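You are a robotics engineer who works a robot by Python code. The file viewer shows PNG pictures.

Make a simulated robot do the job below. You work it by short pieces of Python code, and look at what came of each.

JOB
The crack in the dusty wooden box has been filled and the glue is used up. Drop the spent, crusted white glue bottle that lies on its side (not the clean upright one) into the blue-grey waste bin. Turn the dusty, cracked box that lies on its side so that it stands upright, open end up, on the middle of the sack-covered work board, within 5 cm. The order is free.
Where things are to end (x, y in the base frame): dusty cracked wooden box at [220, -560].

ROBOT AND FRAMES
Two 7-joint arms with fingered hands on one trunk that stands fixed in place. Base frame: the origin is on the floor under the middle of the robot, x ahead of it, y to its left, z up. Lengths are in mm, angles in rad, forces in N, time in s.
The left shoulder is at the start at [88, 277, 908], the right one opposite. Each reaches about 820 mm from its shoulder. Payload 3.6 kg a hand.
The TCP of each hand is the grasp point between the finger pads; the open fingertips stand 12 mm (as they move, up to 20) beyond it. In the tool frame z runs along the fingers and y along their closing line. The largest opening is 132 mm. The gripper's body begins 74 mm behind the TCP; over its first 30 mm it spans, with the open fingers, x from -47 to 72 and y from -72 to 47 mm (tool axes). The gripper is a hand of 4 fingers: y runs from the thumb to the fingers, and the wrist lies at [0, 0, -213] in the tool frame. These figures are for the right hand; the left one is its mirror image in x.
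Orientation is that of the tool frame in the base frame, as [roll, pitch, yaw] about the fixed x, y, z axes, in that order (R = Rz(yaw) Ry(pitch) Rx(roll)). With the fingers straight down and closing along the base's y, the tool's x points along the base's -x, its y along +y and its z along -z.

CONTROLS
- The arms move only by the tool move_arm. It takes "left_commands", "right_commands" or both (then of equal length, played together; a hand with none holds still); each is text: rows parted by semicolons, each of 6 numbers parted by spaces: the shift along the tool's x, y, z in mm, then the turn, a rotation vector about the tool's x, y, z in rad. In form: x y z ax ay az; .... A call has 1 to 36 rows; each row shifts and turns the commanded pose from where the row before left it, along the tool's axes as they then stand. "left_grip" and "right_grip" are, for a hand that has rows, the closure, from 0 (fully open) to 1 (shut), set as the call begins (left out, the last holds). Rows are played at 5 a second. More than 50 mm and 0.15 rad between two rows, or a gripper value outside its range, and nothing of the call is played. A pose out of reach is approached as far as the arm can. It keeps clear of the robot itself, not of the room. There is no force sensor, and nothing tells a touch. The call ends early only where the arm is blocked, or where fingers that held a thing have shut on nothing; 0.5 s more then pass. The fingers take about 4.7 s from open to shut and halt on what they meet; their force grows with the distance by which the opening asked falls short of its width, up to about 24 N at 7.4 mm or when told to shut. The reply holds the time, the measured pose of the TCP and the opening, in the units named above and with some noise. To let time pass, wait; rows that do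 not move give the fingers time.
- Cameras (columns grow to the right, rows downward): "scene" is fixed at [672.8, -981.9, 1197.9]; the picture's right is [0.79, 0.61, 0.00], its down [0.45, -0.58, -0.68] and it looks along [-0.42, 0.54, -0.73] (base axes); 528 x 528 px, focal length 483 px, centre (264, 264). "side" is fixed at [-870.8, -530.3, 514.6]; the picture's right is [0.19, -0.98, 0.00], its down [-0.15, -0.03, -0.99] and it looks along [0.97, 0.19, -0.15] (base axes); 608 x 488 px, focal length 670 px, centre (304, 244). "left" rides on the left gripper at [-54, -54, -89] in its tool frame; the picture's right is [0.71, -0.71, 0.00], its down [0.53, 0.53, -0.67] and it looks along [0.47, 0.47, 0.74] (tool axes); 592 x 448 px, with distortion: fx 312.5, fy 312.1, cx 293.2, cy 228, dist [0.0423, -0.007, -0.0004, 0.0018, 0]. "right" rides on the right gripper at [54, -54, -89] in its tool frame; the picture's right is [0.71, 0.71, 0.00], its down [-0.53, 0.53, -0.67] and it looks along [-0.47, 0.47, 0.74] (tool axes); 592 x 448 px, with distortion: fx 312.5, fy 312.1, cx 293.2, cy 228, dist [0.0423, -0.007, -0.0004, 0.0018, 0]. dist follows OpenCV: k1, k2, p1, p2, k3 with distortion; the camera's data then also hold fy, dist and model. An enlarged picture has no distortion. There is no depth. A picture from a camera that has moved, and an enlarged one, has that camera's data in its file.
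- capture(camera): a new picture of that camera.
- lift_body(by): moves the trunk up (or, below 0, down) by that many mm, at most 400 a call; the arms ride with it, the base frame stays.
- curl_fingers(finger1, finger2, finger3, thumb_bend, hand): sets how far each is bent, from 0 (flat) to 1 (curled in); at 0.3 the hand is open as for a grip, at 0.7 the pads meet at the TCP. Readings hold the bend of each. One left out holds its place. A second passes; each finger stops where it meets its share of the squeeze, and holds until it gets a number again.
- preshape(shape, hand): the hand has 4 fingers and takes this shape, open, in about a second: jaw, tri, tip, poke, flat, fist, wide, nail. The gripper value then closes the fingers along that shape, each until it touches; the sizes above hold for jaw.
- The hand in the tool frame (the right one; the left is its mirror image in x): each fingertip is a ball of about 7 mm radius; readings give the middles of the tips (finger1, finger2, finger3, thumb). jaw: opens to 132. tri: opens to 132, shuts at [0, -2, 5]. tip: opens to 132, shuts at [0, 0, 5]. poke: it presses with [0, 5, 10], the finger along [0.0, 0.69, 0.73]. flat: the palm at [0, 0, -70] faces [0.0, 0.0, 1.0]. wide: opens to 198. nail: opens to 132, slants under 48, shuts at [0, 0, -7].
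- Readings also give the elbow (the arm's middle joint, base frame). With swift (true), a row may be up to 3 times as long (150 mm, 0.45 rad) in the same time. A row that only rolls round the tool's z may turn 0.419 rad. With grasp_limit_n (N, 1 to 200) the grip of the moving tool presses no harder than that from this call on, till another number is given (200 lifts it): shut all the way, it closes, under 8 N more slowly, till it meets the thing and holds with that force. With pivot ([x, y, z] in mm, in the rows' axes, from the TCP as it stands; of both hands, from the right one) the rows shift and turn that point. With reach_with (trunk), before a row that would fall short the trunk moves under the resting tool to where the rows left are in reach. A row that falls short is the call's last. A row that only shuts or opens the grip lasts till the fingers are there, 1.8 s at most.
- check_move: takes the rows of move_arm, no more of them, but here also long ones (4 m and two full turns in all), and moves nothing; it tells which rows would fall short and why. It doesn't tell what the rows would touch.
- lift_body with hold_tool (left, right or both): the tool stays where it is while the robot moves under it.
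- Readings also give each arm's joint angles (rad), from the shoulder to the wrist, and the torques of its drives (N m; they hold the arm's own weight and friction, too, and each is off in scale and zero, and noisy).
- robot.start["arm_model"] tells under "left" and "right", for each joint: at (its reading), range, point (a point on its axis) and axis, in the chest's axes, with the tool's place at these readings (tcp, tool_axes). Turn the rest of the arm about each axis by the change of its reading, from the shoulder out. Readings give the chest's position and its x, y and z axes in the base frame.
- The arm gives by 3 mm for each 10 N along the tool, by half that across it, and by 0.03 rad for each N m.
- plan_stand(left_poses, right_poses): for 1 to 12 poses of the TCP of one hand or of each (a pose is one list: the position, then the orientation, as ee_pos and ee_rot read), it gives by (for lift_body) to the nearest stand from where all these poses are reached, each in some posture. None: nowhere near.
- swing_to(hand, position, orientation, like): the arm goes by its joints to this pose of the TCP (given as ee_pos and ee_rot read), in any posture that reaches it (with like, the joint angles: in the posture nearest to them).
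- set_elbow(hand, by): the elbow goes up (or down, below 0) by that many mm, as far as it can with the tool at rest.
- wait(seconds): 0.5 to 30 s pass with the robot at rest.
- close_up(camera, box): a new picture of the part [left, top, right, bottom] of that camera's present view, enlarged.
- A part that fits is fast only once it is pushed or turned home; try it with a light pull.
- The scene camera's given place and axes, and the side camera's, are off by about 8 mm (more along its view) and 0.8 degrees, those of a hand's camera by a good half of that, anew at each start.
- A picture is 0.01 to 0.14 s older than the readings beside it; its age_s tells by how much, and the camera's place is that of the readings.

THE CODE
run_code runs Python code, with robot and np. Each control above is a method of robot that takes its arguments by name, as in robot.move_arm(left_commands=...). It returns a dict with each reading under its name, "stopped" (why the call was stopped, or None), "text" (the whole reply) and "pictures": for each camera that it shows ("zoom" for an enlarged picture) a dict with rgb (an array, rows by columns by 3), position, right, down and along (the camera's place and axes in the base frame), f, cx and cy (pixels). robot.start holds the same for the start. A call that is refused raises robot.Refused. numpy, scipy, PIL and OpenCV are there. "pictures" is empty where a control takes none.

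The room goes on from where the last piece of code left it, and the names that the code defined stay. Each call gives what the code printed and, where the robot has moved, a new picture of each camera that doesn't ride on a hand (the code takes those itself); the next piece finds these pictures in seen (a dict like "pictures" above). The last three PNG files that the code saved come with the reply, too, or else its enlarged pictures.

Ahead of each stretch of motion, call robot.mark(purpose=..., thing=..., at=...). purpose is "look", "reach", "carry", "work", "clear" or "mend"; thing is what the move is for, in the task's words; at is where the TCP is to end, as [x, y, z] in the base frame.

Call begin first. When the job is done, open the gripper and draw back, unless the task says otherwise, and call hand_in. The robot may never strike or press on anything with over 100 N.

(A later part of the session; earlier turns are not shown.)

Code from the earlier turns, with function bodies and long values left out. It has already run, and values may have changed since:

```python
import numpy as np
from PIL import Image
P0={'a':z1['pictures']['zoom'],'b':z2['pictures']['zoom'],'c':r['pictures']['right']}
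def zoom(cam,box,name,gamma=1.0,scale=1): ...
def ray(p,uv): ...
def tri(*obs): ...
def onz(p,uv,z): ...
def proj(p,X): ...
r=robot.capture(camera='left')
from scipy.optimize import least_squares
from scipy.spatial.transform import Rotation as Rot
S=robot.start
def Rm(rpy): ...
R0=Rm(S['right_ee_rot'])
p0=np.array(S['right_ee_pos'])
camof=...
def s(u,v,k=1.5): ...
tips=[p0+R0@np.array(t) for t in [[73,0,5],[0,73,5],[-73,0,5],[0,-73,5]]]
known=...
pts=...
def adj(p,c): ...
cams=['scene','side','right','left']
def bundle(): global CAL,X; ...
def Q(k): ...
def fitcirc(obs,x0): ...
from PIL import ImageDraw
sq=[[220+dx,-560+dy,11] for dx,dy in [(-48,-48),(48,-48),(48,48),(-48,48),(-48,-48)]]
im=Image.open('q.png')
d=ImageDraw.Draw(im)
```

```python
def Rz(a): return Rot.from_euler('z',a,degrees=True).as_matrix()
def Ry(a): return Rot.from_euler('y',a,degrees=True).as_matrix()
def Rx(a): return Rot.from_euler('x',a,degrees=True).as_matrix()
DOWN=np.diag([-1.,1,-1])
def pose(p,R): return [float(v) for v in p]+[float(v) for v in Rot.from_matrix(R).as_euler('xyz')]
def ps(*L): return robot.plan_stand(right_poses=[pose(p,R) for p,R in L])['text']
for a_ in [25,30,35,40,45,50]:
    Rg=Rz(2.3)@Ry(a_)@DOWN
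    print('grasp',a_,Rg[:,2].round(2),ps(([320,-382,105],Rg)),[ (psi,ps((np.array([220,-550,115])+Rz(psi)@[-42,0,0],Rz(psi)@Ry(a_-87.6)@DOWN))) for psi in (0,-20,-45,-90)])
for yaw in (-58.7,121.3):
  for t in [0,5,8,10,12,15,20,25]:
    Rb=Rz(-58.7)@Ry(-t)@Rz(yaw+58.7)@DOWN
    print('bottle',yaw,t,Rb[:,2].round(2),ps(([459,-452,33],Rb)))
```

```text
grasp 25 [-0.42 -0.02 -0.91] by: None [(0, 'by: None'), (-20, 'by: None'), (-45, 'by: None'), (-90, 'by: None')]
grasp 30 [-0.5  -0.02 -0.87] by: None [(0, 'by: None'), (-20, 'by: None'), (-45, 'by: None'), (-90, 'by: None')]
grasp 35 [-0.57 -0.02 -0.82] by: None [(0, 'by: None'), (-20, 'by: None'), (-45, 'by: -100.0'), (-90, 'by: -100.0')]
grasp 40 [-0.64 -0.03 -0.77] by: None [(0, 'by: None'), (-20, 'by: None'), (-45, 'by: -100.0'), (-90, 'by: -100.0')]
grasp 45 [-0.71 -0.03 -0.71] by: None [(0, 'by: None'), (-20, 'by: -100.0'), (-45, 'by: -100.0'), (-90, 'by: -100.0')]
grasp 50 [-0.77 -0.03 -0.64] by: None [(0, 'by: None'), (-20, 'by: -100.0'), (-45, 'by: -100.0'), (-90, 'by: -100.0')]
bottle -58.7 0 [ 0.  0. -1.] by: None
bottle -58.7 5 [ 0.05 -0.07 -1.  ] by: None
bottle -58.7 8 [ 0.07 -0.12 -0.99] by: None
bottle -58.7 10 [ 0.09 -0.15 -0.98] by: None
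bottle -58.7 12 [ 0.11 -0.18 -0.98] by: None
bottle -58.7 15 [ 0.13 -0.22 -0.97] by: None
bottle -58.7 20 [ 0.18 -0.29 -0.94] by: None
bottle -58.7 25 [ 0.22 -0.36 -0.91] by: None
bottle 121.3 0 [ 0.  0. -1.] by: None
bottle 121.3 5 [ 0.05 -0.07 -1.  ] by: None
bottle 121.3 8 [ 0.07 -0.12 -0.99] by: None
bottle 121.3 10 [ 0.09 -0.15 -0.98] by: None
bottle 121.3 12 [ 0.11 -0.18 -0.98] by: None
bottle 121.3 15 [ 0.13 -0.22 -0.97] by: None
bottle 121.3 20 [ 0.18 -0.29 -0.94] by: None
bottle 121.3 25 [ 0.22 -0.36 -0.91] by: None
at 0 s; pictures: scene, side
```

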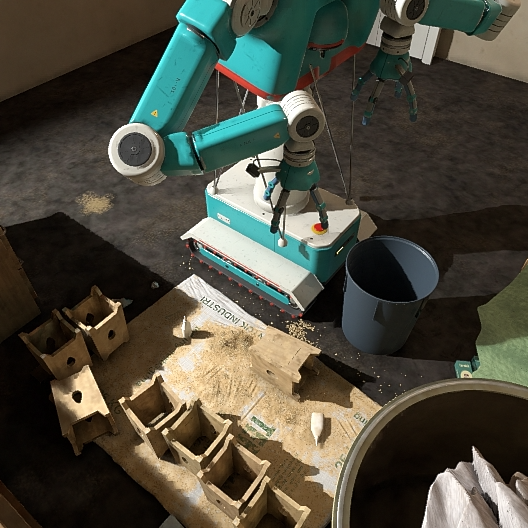

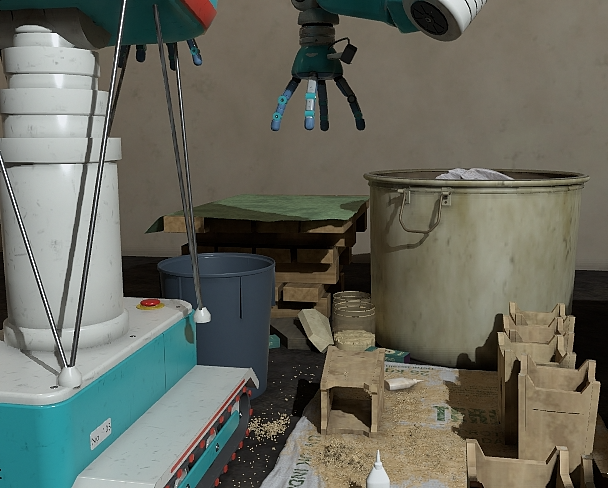

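```python
def rows_from(p,R,poses):
    out=[]
    for p2,R2 in poses:
        d=R.T@(np.array(p2,float)-p);w=Rot.from_matrix(R.T@R2).as_rotvec()
        out.append(' '.join('%.2f'%v for v in d)+' '+' '.join('%.5f'%v for v in w))
        p,R=np.array(p2,float),R2
    return '; '.join(out)
for a_ in [30,40]:
    Rg=Rz(2.3)@Ry(a_)@DOWN
    print(robot.check_move(right_commands=rows_from(p0,R0,[([320,-382,105],Rg)]))['text'])
for t in [0,10,20]:
    Rb=Rz(-58.7)@Ry(-t)@DOWN
    print(robot.check_move(right_commands=rows_from(p0,R0,[([459,-452,33],Rb)]))['text'])
```

```text
right hand would fall short: row 1 (row 1: the arm is stretched; short by 92.0 mm and 0.105 rad; the last pose is in reach with the trunk moved by -150.0 mm; with reach_with the robot looks for a place from which the rows are in reach)
right fingertips at the last pose, as now bent (base frame): [[256.0, -386.0, 138.0], [315.0, -311.0, 102.0], [381.0, -381.0, 66.0], [321.0, -456.0, 102.0]]
right hand would fall short: row 1 (row 1: the arm is stretched; short by 117.0 mm and 0.192 rad; the last pose is in reach with the trunk moved by -150.0 mm; with reach_with the robot looks for a place from which the rows are in reach)
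right fingertips at the last pose, as now bent (base frame): [[262.0, -385.0, 149.0], [315.0, -311.0, 102.0], [373.0, -381.0, 56.0], [320.0, -456.0, 103.0]]
right hand would fall short: row 1 (row 1: the arm is stretched; short by 173.0 mm and 0.314 rad; no clear posture reaches the last pose from here; with reach_with the robot looks for a place from which the rows are in reach)
right fingertips at the last pose, as now bent (base frame): [[423.0, -392.0, 30.0], [521.0, -416.0, 30.0], [497.0, -515.0, 30.0], [397.0, -491.0, 30.0]]
right hand would fall short: row 1 (row 1: the arm is stretched; short by 161.0 mm and 0.297 rad; the last pose is in reach with the trunk moved by -150.0 mm; with reach_with the robot looks for a place from which the rows are in reach)
right fingertips at the last pose, as now bent (base frame): [[424.0, -394.0, 17.0], [522.0, -417.0, 30.0], [497.0, -515.0, 43.0], [398.0, -492.0, 30.0]]
right hand would fall short: row 1 (row 1: the arm is stretched; short by 153.0 mm and 0.279 rad; the last pose is in reach with the trunk moved by -150.0 mm; with reach_with the robot looks for a place from which the rows are in reach)
right fingertips at the last pose, as now bent (base frame): [[426.0, -397.0, 5.0], [522.0, -418.0, 30.0], [496.0, -513.0, 55.0], [398.0, -493.0, 30.0]]
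at 0 s; pictures: scene, side
```

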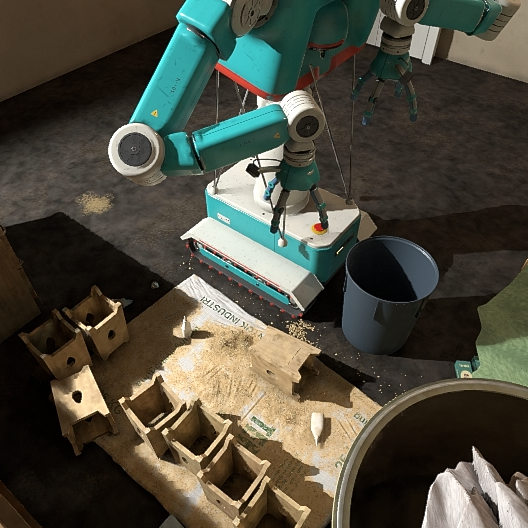

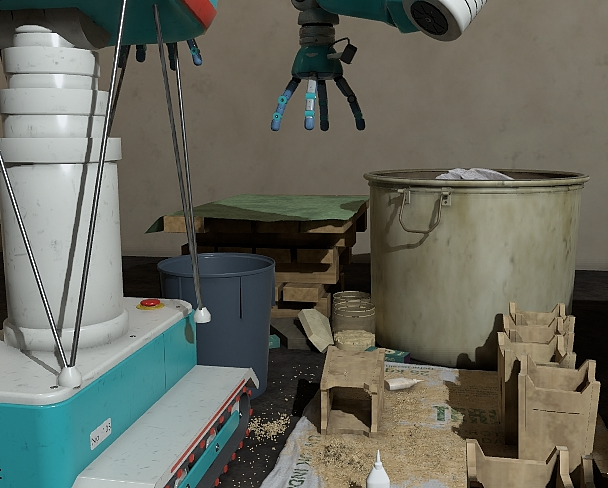

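```python
robot.mark(purpose='reach',thing='dusty cracked wooden box',at=[315,-382,108])
st=robot.lift_body(by=-175)
print(st['text'])
r=robot.capture(camera='right');P0['r1']=r['pictures']['right'];camof['r1']='right';Image.fromarray(P0['r1']['rgb']).resize((1184,896),Image.LANCZOS).save('r1.png')
```

```text
t: 2.7
left_ee_pos: [288.8, -35.3, 485.3]
left_ee_rot: [3.141, -0.001, -3.141]
left_grip_width: 132.0
left_shape: jaw
left_bend: [0.3, 0.3, 0.3, 0.3]
left_fingertips: [[-73.4, 0.1, 4.6], [-0.4, 73.0, 4.3], [73.1, 0.0, 5.9], [0.1, -72.3, 5.7]]
left_joint angles: [1.794, 0.232, -1.216, 2.135, -1.773, 1.81, 0.661]
left_joint torques: [8.76, 1.3, 7.36, 1.28, -0.03, -0.1, -0.13]
left_elbow: [438.0, 205.0, 637.3]
right_ee_pos: [216.8, -326.0, 327.0]
right_ee_rot: [3.141, -0.267, -3.141]
right_grip_width: 131.9
right_shape: jaw
right_bend: [0.3, 0.3, 0.3, 0.3]
right_fingertips: [[72.1, -0.1, 5.0], [-0.1, 72.0, 4.3], [-72.2, 0.1, 4.7], [0.3, -73.1, 5.2]]
right_joint angles: [0.01, 0.714, -0.112, 2.513, 0.744, -2.014, -0.871]
right_joint torques: [-0.6, 6.91, 1.22, 3.87, 0.01, -0.17, 0.07]
right_elbow: [34.9, -483.6, 489.9]
trunk travel left (down, up): [0.0, 675.0]
chest position: [99.1, 0.4, 723.2]
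chest axes: [[0.8813, 0.0, -0.4725], [0.0, 1.0, 0.0], [0.4725, 0.0, 0.8813]]
the right hand was carried 47.0 mm aside
at 3 s; pictures: scene, side, r1.png
```

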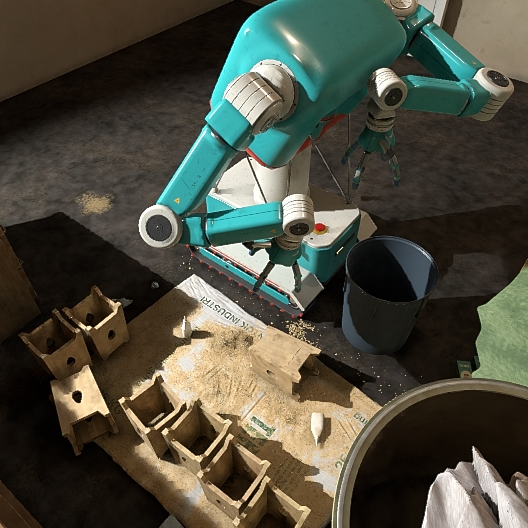

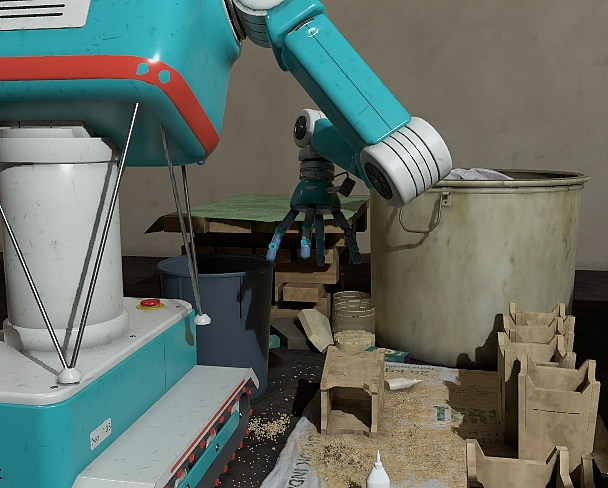

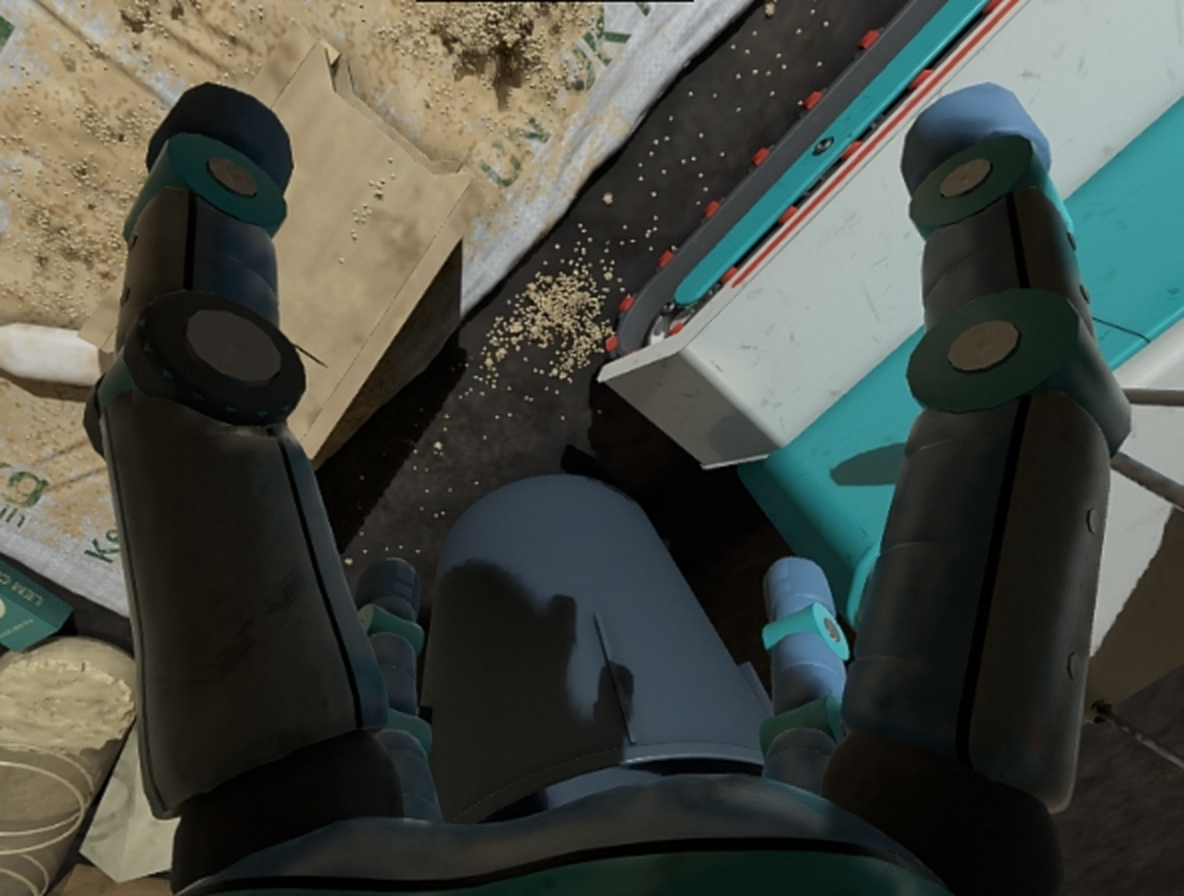

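```python
pts['T-x+y'].append(('r1',s(481,184,2)))
pts['T-x-y'].append(('r1',s(299,24,2)))
pts['cr1'].append(('r1',s(327,367,2)))
pts['T+x-y'].append(('r1',s(79,334,2)))
bundle()
def onplane(k,uv,Pp,n):
    o,d=ray(Q(k),uv);return o+d*((Pp-o)@n)/(d@n)
ntop=np.cross(X['T+x-y']-X['T-x+y'],X['T+x+y']-X['T-x-y']);ntop/=np.linalg.norm(ntop);print(ntop)
print('notch',onplane('d',s(456,212),X['cr1'],ntop).round(1),onplane('d',s(315,399),X['cr1'],ntop).round(1))
ns=np.array([0,1.,0])
print('hole',[onplane('a',uv,X['T+x-y'],ns).round(1) for uv in [(160,312),(212,345),(185,313),(180,340)]])
print('side notch',[onplane('d',s(*uv),X['T+x-y'],ns).round(1) for uv in [(255,526),(250,672),(316,765)]])
# finger joints
for nm,uvs in [('f2',[(301,328),(204,466),(168,575),(159,645)]),('th',[(577,322),(665,463),(708,568),(726,640)])]:
    print(nm,[(R0.T@(onplane('n',s(*uv),p0+np.array([dx,0,0]),np.array([1.,0,0]))-p0)).round(1) for uv,dx in zip(uvs,[0,-8,-8,0])])
pc=np.array(st['right_ee_pos']);Rc=Rm(st['right_ee_rot'])
for a_ in [25,30,35,40]:
    Rg=Rz(2.3)@Ry(a_)@DOWN
    for psi in (0,-20,-90):
        Rf=Rz(psi)@Ry(a_-87.6)@DOWN;pf=np.array([220,-550,112])+Rz(psi)@[-42,0,0]
        t=robot.check_move(right_commands=rows_from(pc,Rc,[([345,-382,170],Rg),([320,-382,105],Rg),([310,-385,170],Rg),(pf+[0,20,50],Rf),(pf,Rf),(pf-70*Rf[:,2],Rf)]))['text']
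        print(a_,psi,t.split('\n')[0])
for t in [0,5,10,15]:
    Rb=Rz(-58.7)@Ry(-t)@DOWN
    print(t,robot.check_move(right_commands=rows_from(pc,Rc,[([459,-452,30],Rb)]))['text'])
```

```text
cost 15.970729791398503 max 2.334693113640876
scene [ 5.3908e+00 -5.7131e+00 -4.9698e+00  1.9000e-03  9.4000e-03 -4.5000e-03]
side [-1.6834e+00 -1.0553e+00  3.2759e+00  2.0000e-04 -4.8000e-03  4.0000e-03]
right [ 1.6691e+00  1.1648e+00 -4.0474e+00  1.1000e-03 -1.8000e-03 -1.9000e-03]
left [-3.360e-02 -9.290e-02 -1.259e-01  2.000e-04 -0.000e+00 -1.000e-04]
T+x+y [ 377.3 -326.1  121.6]
T+x-y [ 380.9 -435.6  121.8]
cr1 [ 329.4 -347.6  117.9]
cr2 [ 331.1 -418.3  118. ]
btip [ 493.2 -509.    22.5]
estop [176.2 -50.5 248. ]
T-x+y [ 212.  -341.1  107.9]
T-x-y [ 215.6 -434.1  108.5]
B-x-y [ 221.2 -435.4   11.6]
[-0.0814042   0.0011643   0.99668049]
notch [ 359.7 -352.   120.4] [ 362.2 -412.5  120.7]
hole [array([ 279.9, -435.6,   62.2]), array([ 319.2, -435.6,   65.2]), array([ 298.5, -435.6,   80.5]), array([ 295.6, -435.6,   45.7])]
side notch [array([ 363.6, -435.6,   97.9]), array([ 366.4, -435.6,   32.9]), array([ 386.8, -435.6,   11.5])]
f2 [array([  0.2,  35.4, -73.5]), array([  8.1,  59. , -39.2]), array([  8. ,  68.6, -12.2]), array([-0.1, 73. ,  5.1])]
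th [array([  0.2, -35. , -73.5]), array([  8.1, -58.3, -38.2]), array([  8.1, -69.2, -12.5]), array([  0. , -73. ,   4.9])]
25 0 every row is in reach
25 -20 every row is in reach
25 -90 every row is in reach
30 0 every row is in reach
30 -20 every row is in reach
30 -90 every row is in reach
35 0 every row is in reach
35 -20 every row is in reach
35 -90 every row is in reach
40 0 every row is in reach
40 -20 every row is in reach
40 -90 every row is in reach
0 every row is in reach
right fingertips at the last pose, as now bent (base frame): [[422.0, -391.0, 26.0], [521.0, -415.0, 27.0], [496.0, -514.0, 27.0], [397.0, -490.0, 26.0]]
5 every row is in reach
right fingertips at the last pose, as now bent (base frame): [[422.0, -391.0, 20.0], [521.0, -415.0, 27.0], [497.0, -514.0, 33.0], [397.0, -491.0, 26.0]]
10 every row is in reach
right fingertips at the last pose, as now bent (base frame): [[423.0, -393.0, 14.0], [521.0, -416.0, 27.0], [496.0, -514.0, 39.0], [397.0, -491.0, 26.0]]
15 every row is in reach
right fingertips at the last pose, as now bent (base frame): [[424.0, -394.0, 8.0], [521.0, -416.0, 27.0], [496.0, -513.0, 45.0], [397.0, -491.0, 26.0]]
at 3 s; pictures: scene, side
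```

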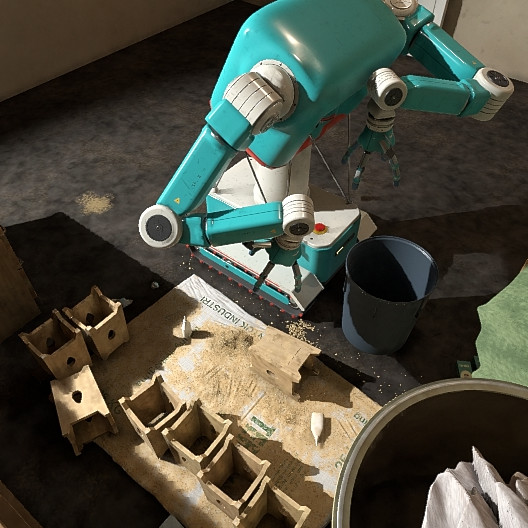

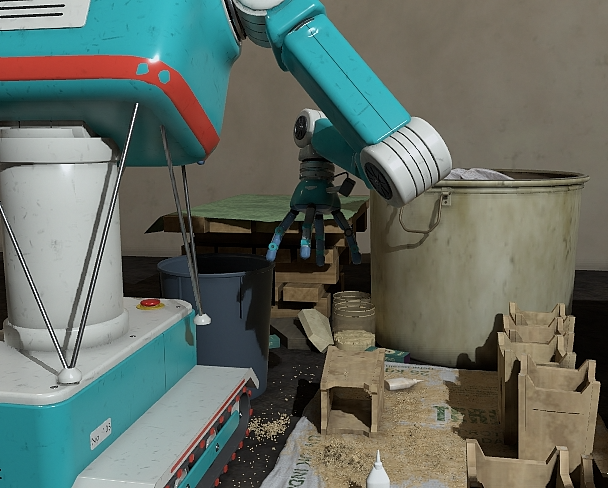

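```python
from scipy.spatial import cKDTree
from scipy.interpolate import CubicSpline, PchipInterpolator
RB0=Rz(2.3)@Ry(-2.3); NB0=np.array([216.,-387.5,60])   # box frame: u axis, v, w
def boxpts(step=3):
    L=[]
    for u in np.arange(0,166.1,step*0.92):
        h=48+7*u/166
        for t in np.arange(-h,h+.1,step):
            if u>146 and abs(t)<30+(u-146)*0.7: continue
            for hh in (h,h-10):
                L+=[[u,t,hh],[u,t,-hh],[u,hh,t],[u,-hh,t]]
    return np.array(L)
BP=boxpts()
def finger2d(c):
    J=np.array([[35,-73.5],[58.5,-38.7],[69,-12.3],[73,5]],float)
    d=np.diff(J,axis=0);ln=np.linalg.norm(d,axis=1);an=np.arctan2(d[:,0],d[:,1])-c*np.radians([38,49,57])
    return np.vstack([J[0],J[0]+np.cumsum(np.stack([ln*np.sin(an),ln*np.cos(an)],1),0)])
print(finger2d(1).round(1),finger2d(.22)[-1],finger2d(.45)[-1])
def handspheres(cs=(0,0,0,0)):
    L=[];N=[]
    for nm,e,c in zip(['f1','f2','f3','th'],[[1,0],[0,1],[-1,0],[0,-1]],cs):
        J=finger2d(c)
        for i in range(3):
            for t in np.linspace(0,1,8):
                r_,z_=J[i]*(1-t)+J[i+1]*t;L.append([e[0]*r_,e[1]*r_,z_,7.5]);N.append(nm)
    for an in np.linspace(0,2*np.pi,24,endpoint=False):
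        for r_,z_ in [(36,-78),(18,-78),(33,-95),(27,-112)]:
            L.append([r_*np.cos(an),r_*np.sin(an),z_,8]);N.append('palm')
    for z_ in range(-130,-200,-15): L.append([0,0,z_,33]);N.append('wrist')
    L.append([0,0,-213,55]);N.append('wrist')
    L.append([60,-60,-102,24]);N.append('cam')
    return np.array(L),np.array(N)
def clear(poses,cloud,cs=(0,0,0,0)):
    T=cKDTree(cloud);H,N=handspheres(cs);out=[]
    for p,R in poses:
        d=T.query(H[:,:3]@R.T+p)[0]-H[:,3];out.append((int(round(d.min())),str(N[d.argmin()])))
    return out
def path(way,vmax=35,wmax=0.12,ease_end=True,nmin=2):
    # smooth path through waypoints, timed with ease in and out
    Ps=np.array([w[0] for w in way],float);Ra=way[0][1]
    Ws=np.array([Rot.from_matrix(w[1]@Ra.T).as_rotvec() for w in way])
    seg=np.maximum(np.linalg.norm(np.diff(Ps,axis=0),axis=1)/vmax,np.linalg.norm(np.diff(Ws,axis=0),axis=1)/wmax)
    t=np.concatenate([[0],np.cumsum(seg)])
    fp=PchipInterpolator(t,Ps);fw=PchipInterpolator(t,Ws)
    tt=np.linspace(0,t[-1],600)
    ds=np.maximum(np.linalg.norm(np.diff(fp(tt),axis=0),axis=1)/vmax,np.linalg.norm(np.diff(fw(tt),axis=0),axis=1)/wmax)
    sc=np.concatenate([[0],np.cumsum(ds)])
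    n=nmin
    while True:
        k=np.arange(n);v=np.minimum(1,np.minimum((k+1)/2.5,(n-k)/3.5 if ease_end else 1))
        if v.sum()>=sc[-1]: break
        n+=1
    ti=np.interp(np.cumsum(v)/v.sum()*sc[-1],sc,tt)
    return [(fp(x),Rot.from_rotvec(fw(x)).as_matrix()@Ra) for x in ti]
Rg=Rz(2.3)@Ry(35)@DOWN
pinch=NB0+RB0@np.array([91,0,35.]);pg=pinch-9.5*Rg[:,2];print(pinch,pg)
way=[(pc,Rc),(np.array([312,-372,225.]),Rz(2)@Ry(24)@DOWN),(pg+[14,0.5,48],Rg),(pg,Rg)]
PA=path(way)
cloud=BP@RB0.T+NB0
for (p,R),c in zip(PA,clear(PA,cloud)): print(p.round(0),c)
for c in (0.2,.25,.3,.4,.45,.5,.55,.6):
    print(c,[clear([(pg,Rg)],cloud,cs)[0] for cs in [(c,0,0,0),(0,c,0,0),(0,0,c,0)]])
print(robot.check_move(right_commands=rows_from(pc,Rc,PA))['text'])
print([(pg+Rg@np.array(t)).round(1) for t in st['right_fingertips']])
```

```text
[[ 35.  -73.5]
 [ 32.1 -31.6]
 [ 19.1  -6.4]
 [  6.7   6.4]] [58.71590787 10.00073745] [43.16668051 12.40908603]
[ 305.44995779 -383.90731857   98.62379695] [ 310.89454422 -383.68864139  106.40574137]
[ 228. -331.  321.] (173, 'f3')
[ 250. -340.  306.] (157, 'f3')
[ 274. -352.  285.] (131, 'f3')
[ 295. -362.  259.] (102, 'f3')
[ 310. -371.  230.] (71, 'f3')
[ 320. -378.  197.] (37, 'f3')
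[ 325. -383.  163.] (17, 'f3')
[ 322. -384.  134.] (17, 'f2')
[ 315. -384.  115.] (11, 'f2')
[ 311. -384.  106.] (7, 'th')
0.2 [(7, 'th'), (-1, 'f2'), (7, 'th')]
0.25 [(7, 'th'), (-3, 'f2'), (7, 'th')]
0.3 [(7, 'th'), (-6, 'f2'), (7, 'th')]
0.4 [(3, 'f1'), (-7, 'f2'), (5, 'f3')]
0.45 [(1, 'f1'), (-7, 'f2'), (3, 'f3')]
0.5 [(-1, 'f1'), (-7, 'f2'), (2, 'f3')]
0.55 [(-3, 'f1'), (-7, 'f2'), (0, 'f3')]
0.6 [(-5, 'f1'), (-7, 'f2'), (-1, 'f3')]
every row is in reach
right fingertips at the last pose, as now bent (base frame): [[249.0, -386.0, 144.0], [305.0, -312.0, 103.0], [367.0, -381.0, 62.0], [311.0, -457.0, 103.0]]
[array([ 249. , -386.3,  143.7]), array([ 305.6, -311.8,  102.8]), array([ 367.3, -381.3,   61.1]), array([ 310.6, -456.9,  102.3])]
at 3 s; pictures: scene, side
```

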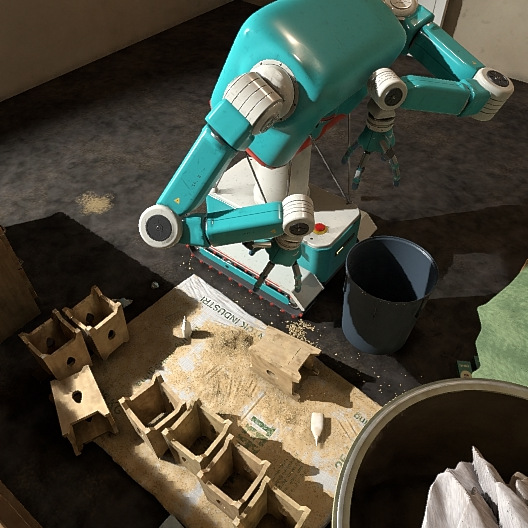

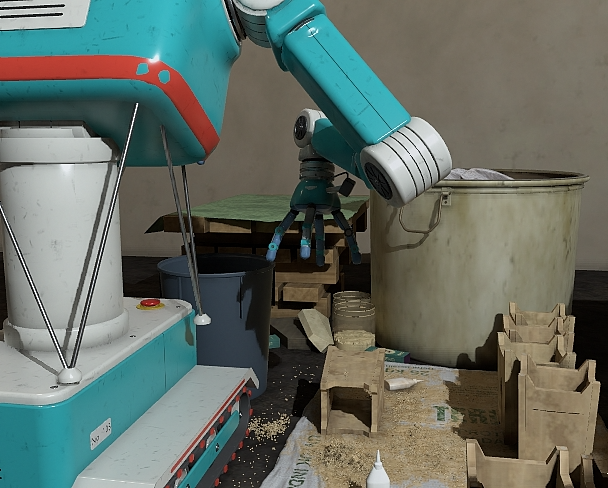

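```python
def brief(st):
    for k in ['stopped','t','right_ee_pos','right_ee_rot','right_grip_width','right_shape','right_bend','right_fingertips','right_joint angles','right_joint torques','right_elbow','chest position']: print(k,st.get(k))
    print([l for l in st['text'].split('\n') if not any(l.startswith(x) for x in ('left_','right_','t:','chest','trunk'))])
def go(poses,**kw):
    global pc,Rc,st
    st=robot.move_arm(right_commands=rows_from(pc,Rc,poses),**kw)
    pc,Rc=np.array(poses[-1][0],float),poses[-1][1]
    brief(st)
    print('err',(np.array(st['right_ee_pos'])-pc).round(1),Rot.from_matrix(Rm(st['right_ee_rot'])@Rc.T).as_rotvec().round(3))
def hand(name):
    r=robot.capture(camera='right');P0[name]=r['pictures']['right'];camof[name]='right'
    Image.fromarray((255*(P0[name]['rgb']/255.)**0.75).astype(np.uint8)).resize((1184,896),Image.LANCZOS).save(name+'.png')
pinch=NB0+RB0@np.array([91,0,36.]);pg=pinch-9.5*Rg[:,2]
way=[(pc,Rc),(np.array([314,-372,225.]),Rz(2)@Ry(24)@DOWN),(pg+[15,0.5,48],Rg),(pg,Rg)]
robot.mark(purpose='reach',thing='dusty cracked wooden box',at=[float(v) for v in pg.round()])
go(path(way,vmax=30,wmax=0.11),right_grip=0)
hand('r2')
zoom('scene',[230,280,360,410],'s2',0.8,1.5);camof['s2']='scene'
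zoom('side',[285,300,425,440],'t2',0.8,1.5);camof['t2']='side'
```

```text
stopped None
t 6.2
right_ee_pos [308.2, -386.0, 107.9]
right_ee_rot [3.141, -0.61, -3.103]
right_grip_width 131.9
right_shape jaw
right_bend [0.3, 0.3, 0.3, 0.3]
right_fingertips [[72.1, -0.1, 5.0], [-0.1, 72.0, 4.3], [-72.2, 0.1, 4.7], [0.3, -73.1, 5.2]]
right_joint angles [0.623, 0.695, -0.613, 1.169, 0.932, -1.573, -1.281]
right_joint torques [6.22, 10.46, 2.06, 2.89, 0.14, -0.56, 0.07]
right_elbow [209.3, -447.6, 458.9]
chest position [99.2, 0.4, 723.2]
["right joints allow a turn about the tool's z of: [5.236, -1.745]"]
err [-2.7 -2.3  0.5] [ 0.001 -0.001 -0.002]
at 6 s; pictures: scene, side, r2.png, s2.png, t2.png
```

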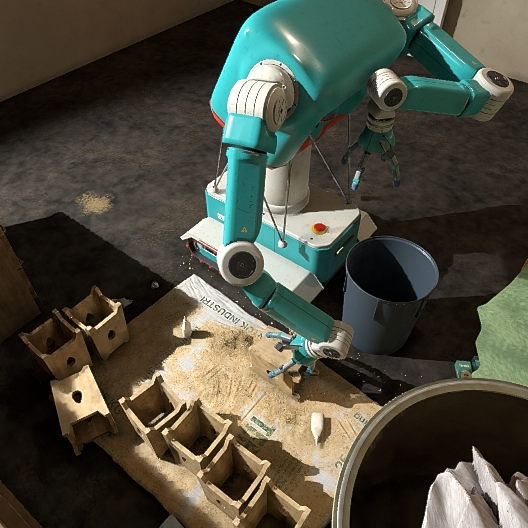

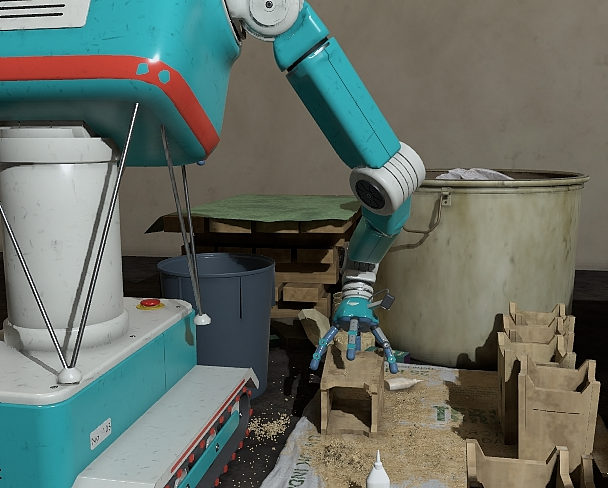

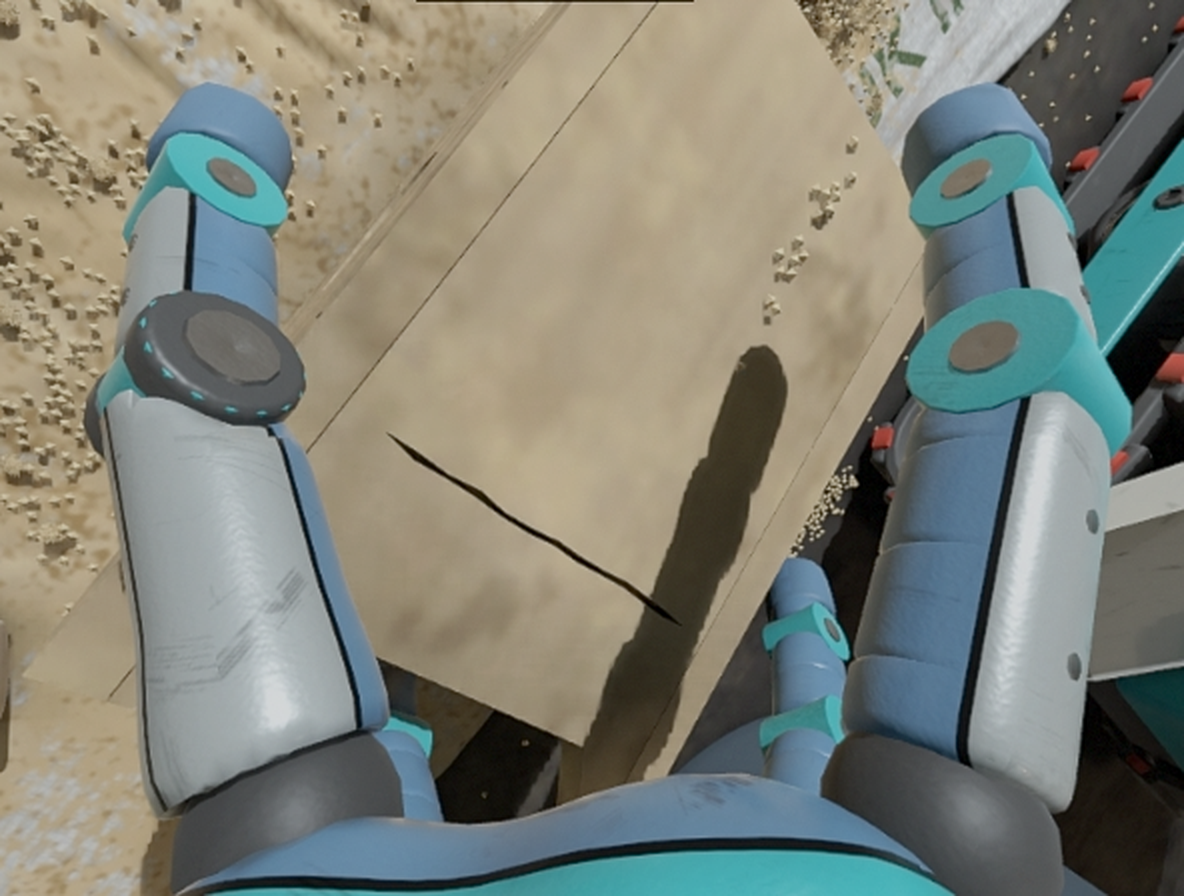

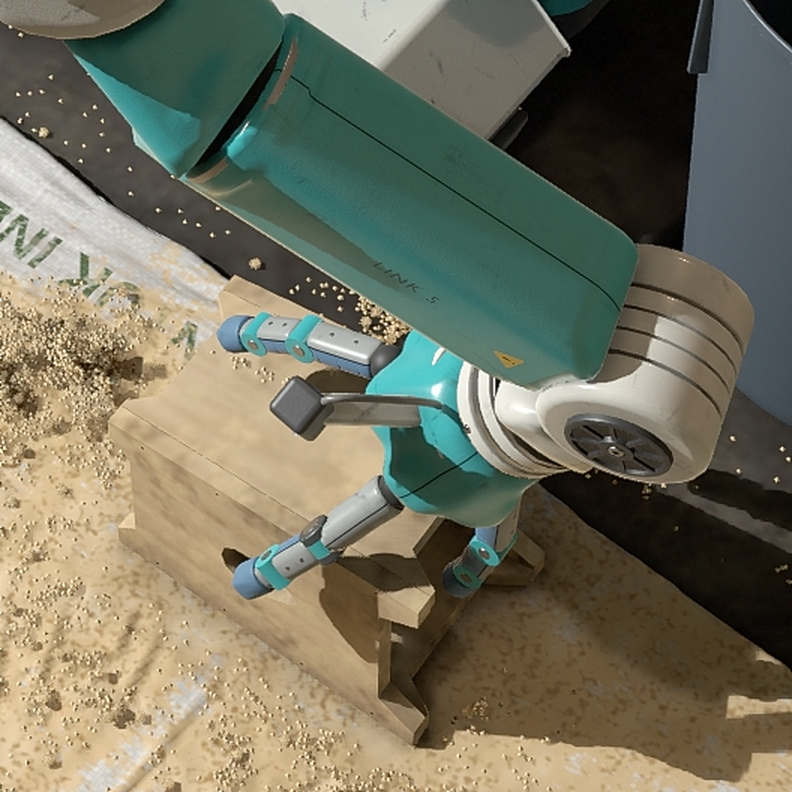

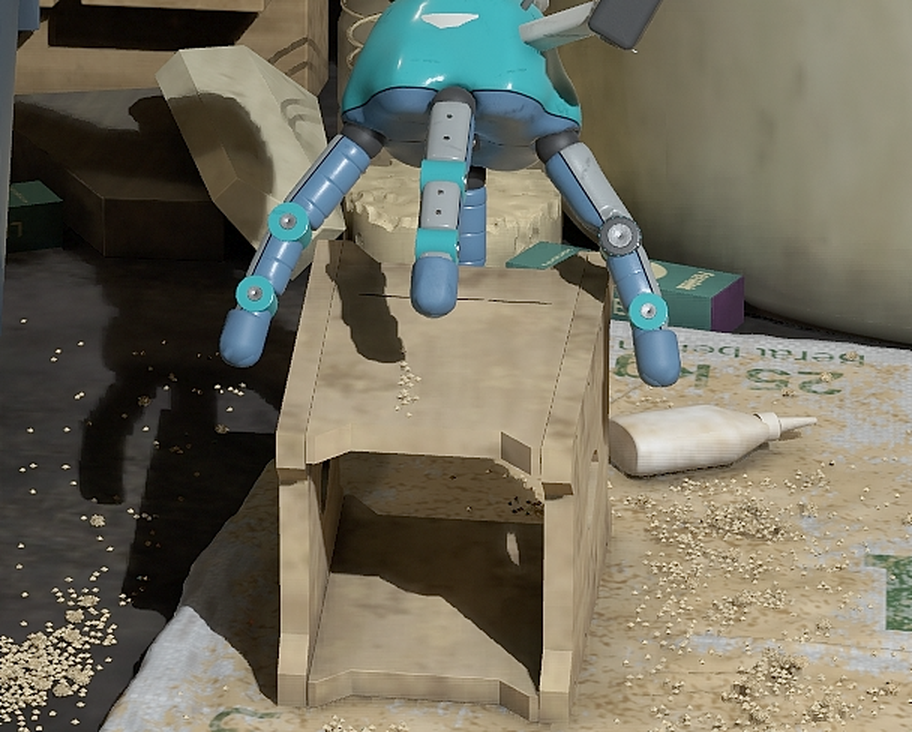

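```python
pm=np.array(st['right_ee_pos']);Rmm=Rm(st['right_ee_rot'])
tp=[pm+Rmm@np.array(t) for t in [[73,0,5],[0,73,5],[-73,0,5],[0,-73,5]]]
print(proj(Q('t2'),tp)*1.5, proj(Q('s2'),tp)*1.5)
print(onz(Q('r2'),s(682,625,2),118),onz(Q('r2'),s(387,432,2),118),X['cr1'],X['cr2'])
known+=[(tp[0],'t2',s(433,294)),(tp[1],'t2',s(241,345)),(tp[3],'t2',s(659,365)),(tp[0],'s2',s(234,334)),(tp[3],'s2',s(250,582))]
pts['cr1'].append(('r2',s(682,625,2)));pts['cr2'].append(('r2',s(387,432,2)));pts['T+x-y'].append(('r2',s(22,677,2)))
bundle()
for n in ['T+x+y','T+x-y','T-x+y','T-x-y','cr1','cr2']: print(n,(Rmm.T@(X[n]-pm)).round(1))
```

```text
[[439.32540435 299.32109289]
 [247.18015532 350.52253485]
 [466.59853719 415.84505854]
 [664.07772267 370.98126236]] [[227.56490969 334.58425611]
 [428.92633458 343.28519315]
 [448.22443017 577.62829791]
 [242.18770761 577.78119741]]
[ 326.5 -344.   118. ] [ 328.5 -416.3  118. ] [ 329.44994336 -347.63835526  117.93937336] [ 331.14201497 -418.3169339   118.02961995]
cost 24.0785878335272 max 3.1327065972749932
scene [ 8.1443e+00 -6.9028e+00 -1.6391e+00  1.1000e-03  5.9000e-03  0.0000e+00]
side [-5.8830e-01 -3.2136e+00  2.1973e+00 -2.2000e-03 -5.2000e-03  1.7000e-03]
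right [-9.3380e-01 -6.8260e-01 -3.9646e+00  3.6000e-03  2.7000e-03  1.7000e-03]
left [ 8.030e-01 -3.970e-02 -5.783e-01  2.000e-04  1.300e-03  6.000e-04]
T+x+y [ 374.6 -327.8  121.4]
T+x-y [ 378.  -436.8  122. ]
cr1 [ 326.6 -349.4  118.5]
cr2 [ 328.3 -419.6  118.3]
btip [ 489.4 -510.3   22.6]
estop [174.7 -51.8 247. ]
T-x+y [ 210.1 -342.9  108.2]
T-x-y [ 213.6 -435.6  109.1]
B-x-y [ 218.3 -437.1   12.4]
T+x+y [-48.5  55.7 -50.3]
T+x-y [-47.5 -53.5 -50.4]
T-x+y [79.2 46.8 55. ]
T-x-y [ 79.8 -45.9  54.2]
cr1 [-10.2  35.9 -20. ]
cr2 [ -9.4 -34.4 -19.3]
at 6 s; pictures: none, as the robot has not moved
```

```python
go([(pc,Rc)]*2,right_grip=0.48)
hand('r3')
zoom('scene',[230,280,360,410],'s3',0.8,1.5);camof['s3']='scene'
zoom('side',[285,300,425,440],'t3',0.8,1.5);camof['t3']='side'
```

```text
stopped None
t 8.1
right_ee_pos [308.3, -386.1, 108.2]
right_ee_rot [3.136, -0.621, -3.098]
right_grip_width 75.5
right_shape jaw
right_bend [0.62, 0.41, 0.67, 0.43]
right_fingertips [[22.8, 0.0, 1.0], [0.5, 54.9, 4.7], [-15.8, 0.0, -2.1], [-0.7, -55.1, 4.8]]
right_joint angles [0.63, 0.691, -0.613, 1.155, 0.939, -1.58, -1.292]
right_joint torques [7.33, 9.36, 1.96, 2.64, -0.05, 0.32, 0.17]
right_elbow [212.7, -446.6, 461.1]
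chest position [99.2, 0.4, 723.2]
["right joints allow a turn about the tool's z of: [5.236, -1.745]"]
err [-2.6 -2.4  0.8] [0.004 0.01  0.   ]
at 9 s; pictures: scene, side, r3.png, s3.png, t3.png
```

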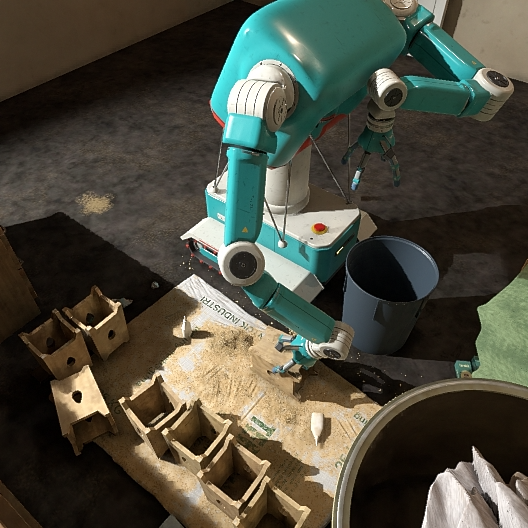

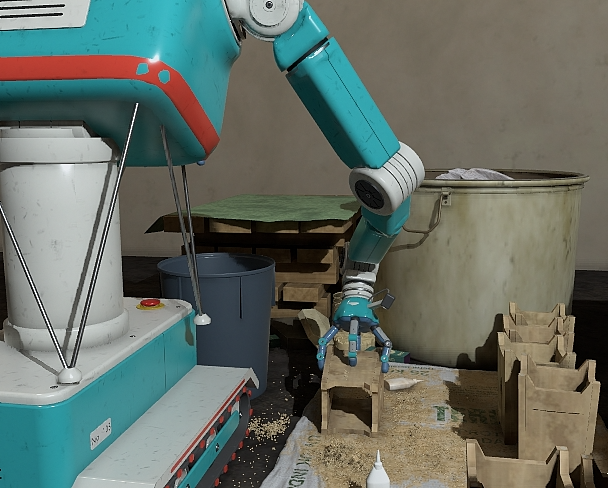

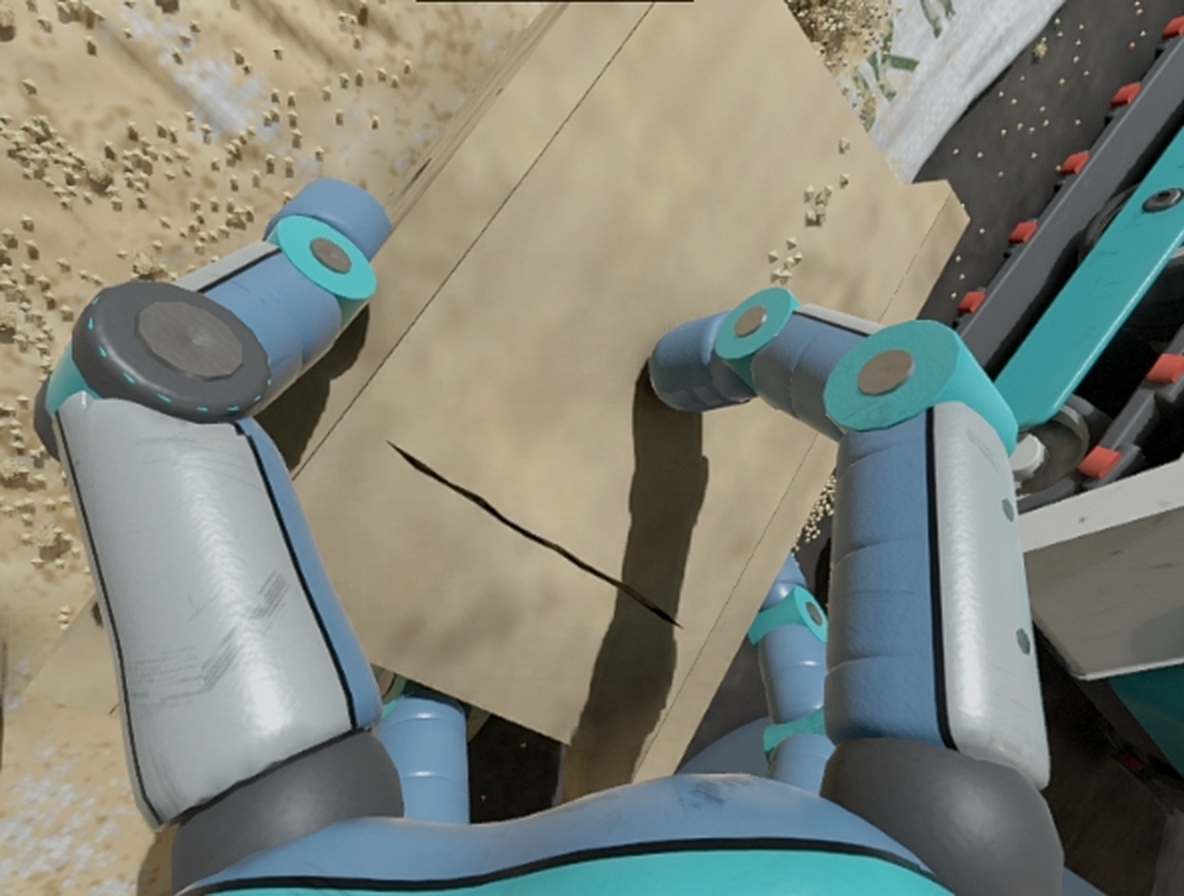

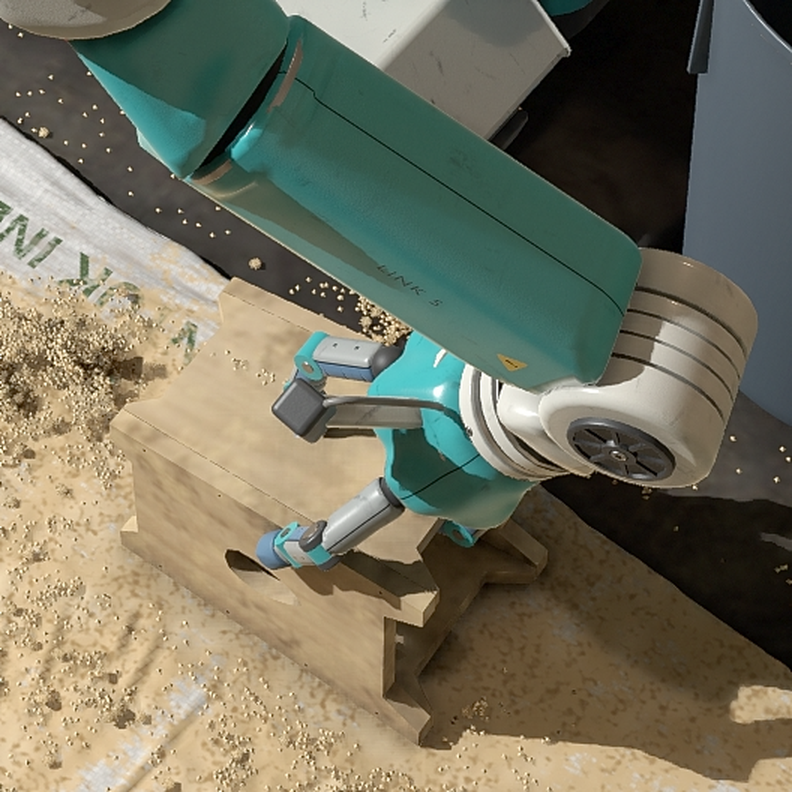

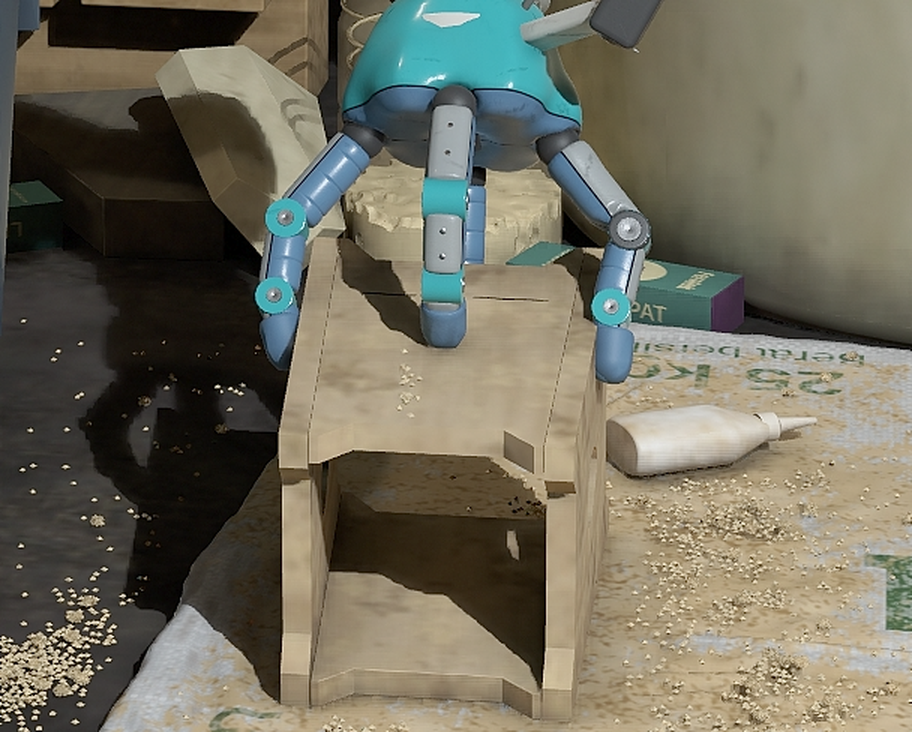

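```python
st=robot.curl_fingers(finger1=0.625,finger2=0.7,finger3=0.675,thumb_bend=0.7,hand='right')
brief(st)
hand('r4')
zoom('side',[285,300,425,440],'t4',0.8,1.5);camof['t4']='side'
```

```text
stopped None
t 9.6
right_ee_pos [309.4, -385.4, 110.3]
right_ee_rot [-3.14, -0.633, -3.101]
right_grip_width 44.5
right_shape fingers
right_bend [0.58, 0.38, 0.63, 0.45]
right_fingertips [[26.4, -0.2, 6.0], [-0.2, 59.0, 4.3], [-17.5, 0.1, 6.8], [-0.4, -52.7, 5.8]]
right_joint angles [0.639, 0.691, -0.616, 1.147, 0.941, -1.593, -1.292]
right_joint torques [6.28, 6.63, 1.54, 2.25, 0.07, 1.77, 0.12]
right_elbow [213.9, -446.9, 464.9]
chest position [99.0, 0.6, 723.2]
[]
at 10 s; pictures: scene, side, r4.png, t4.png
```

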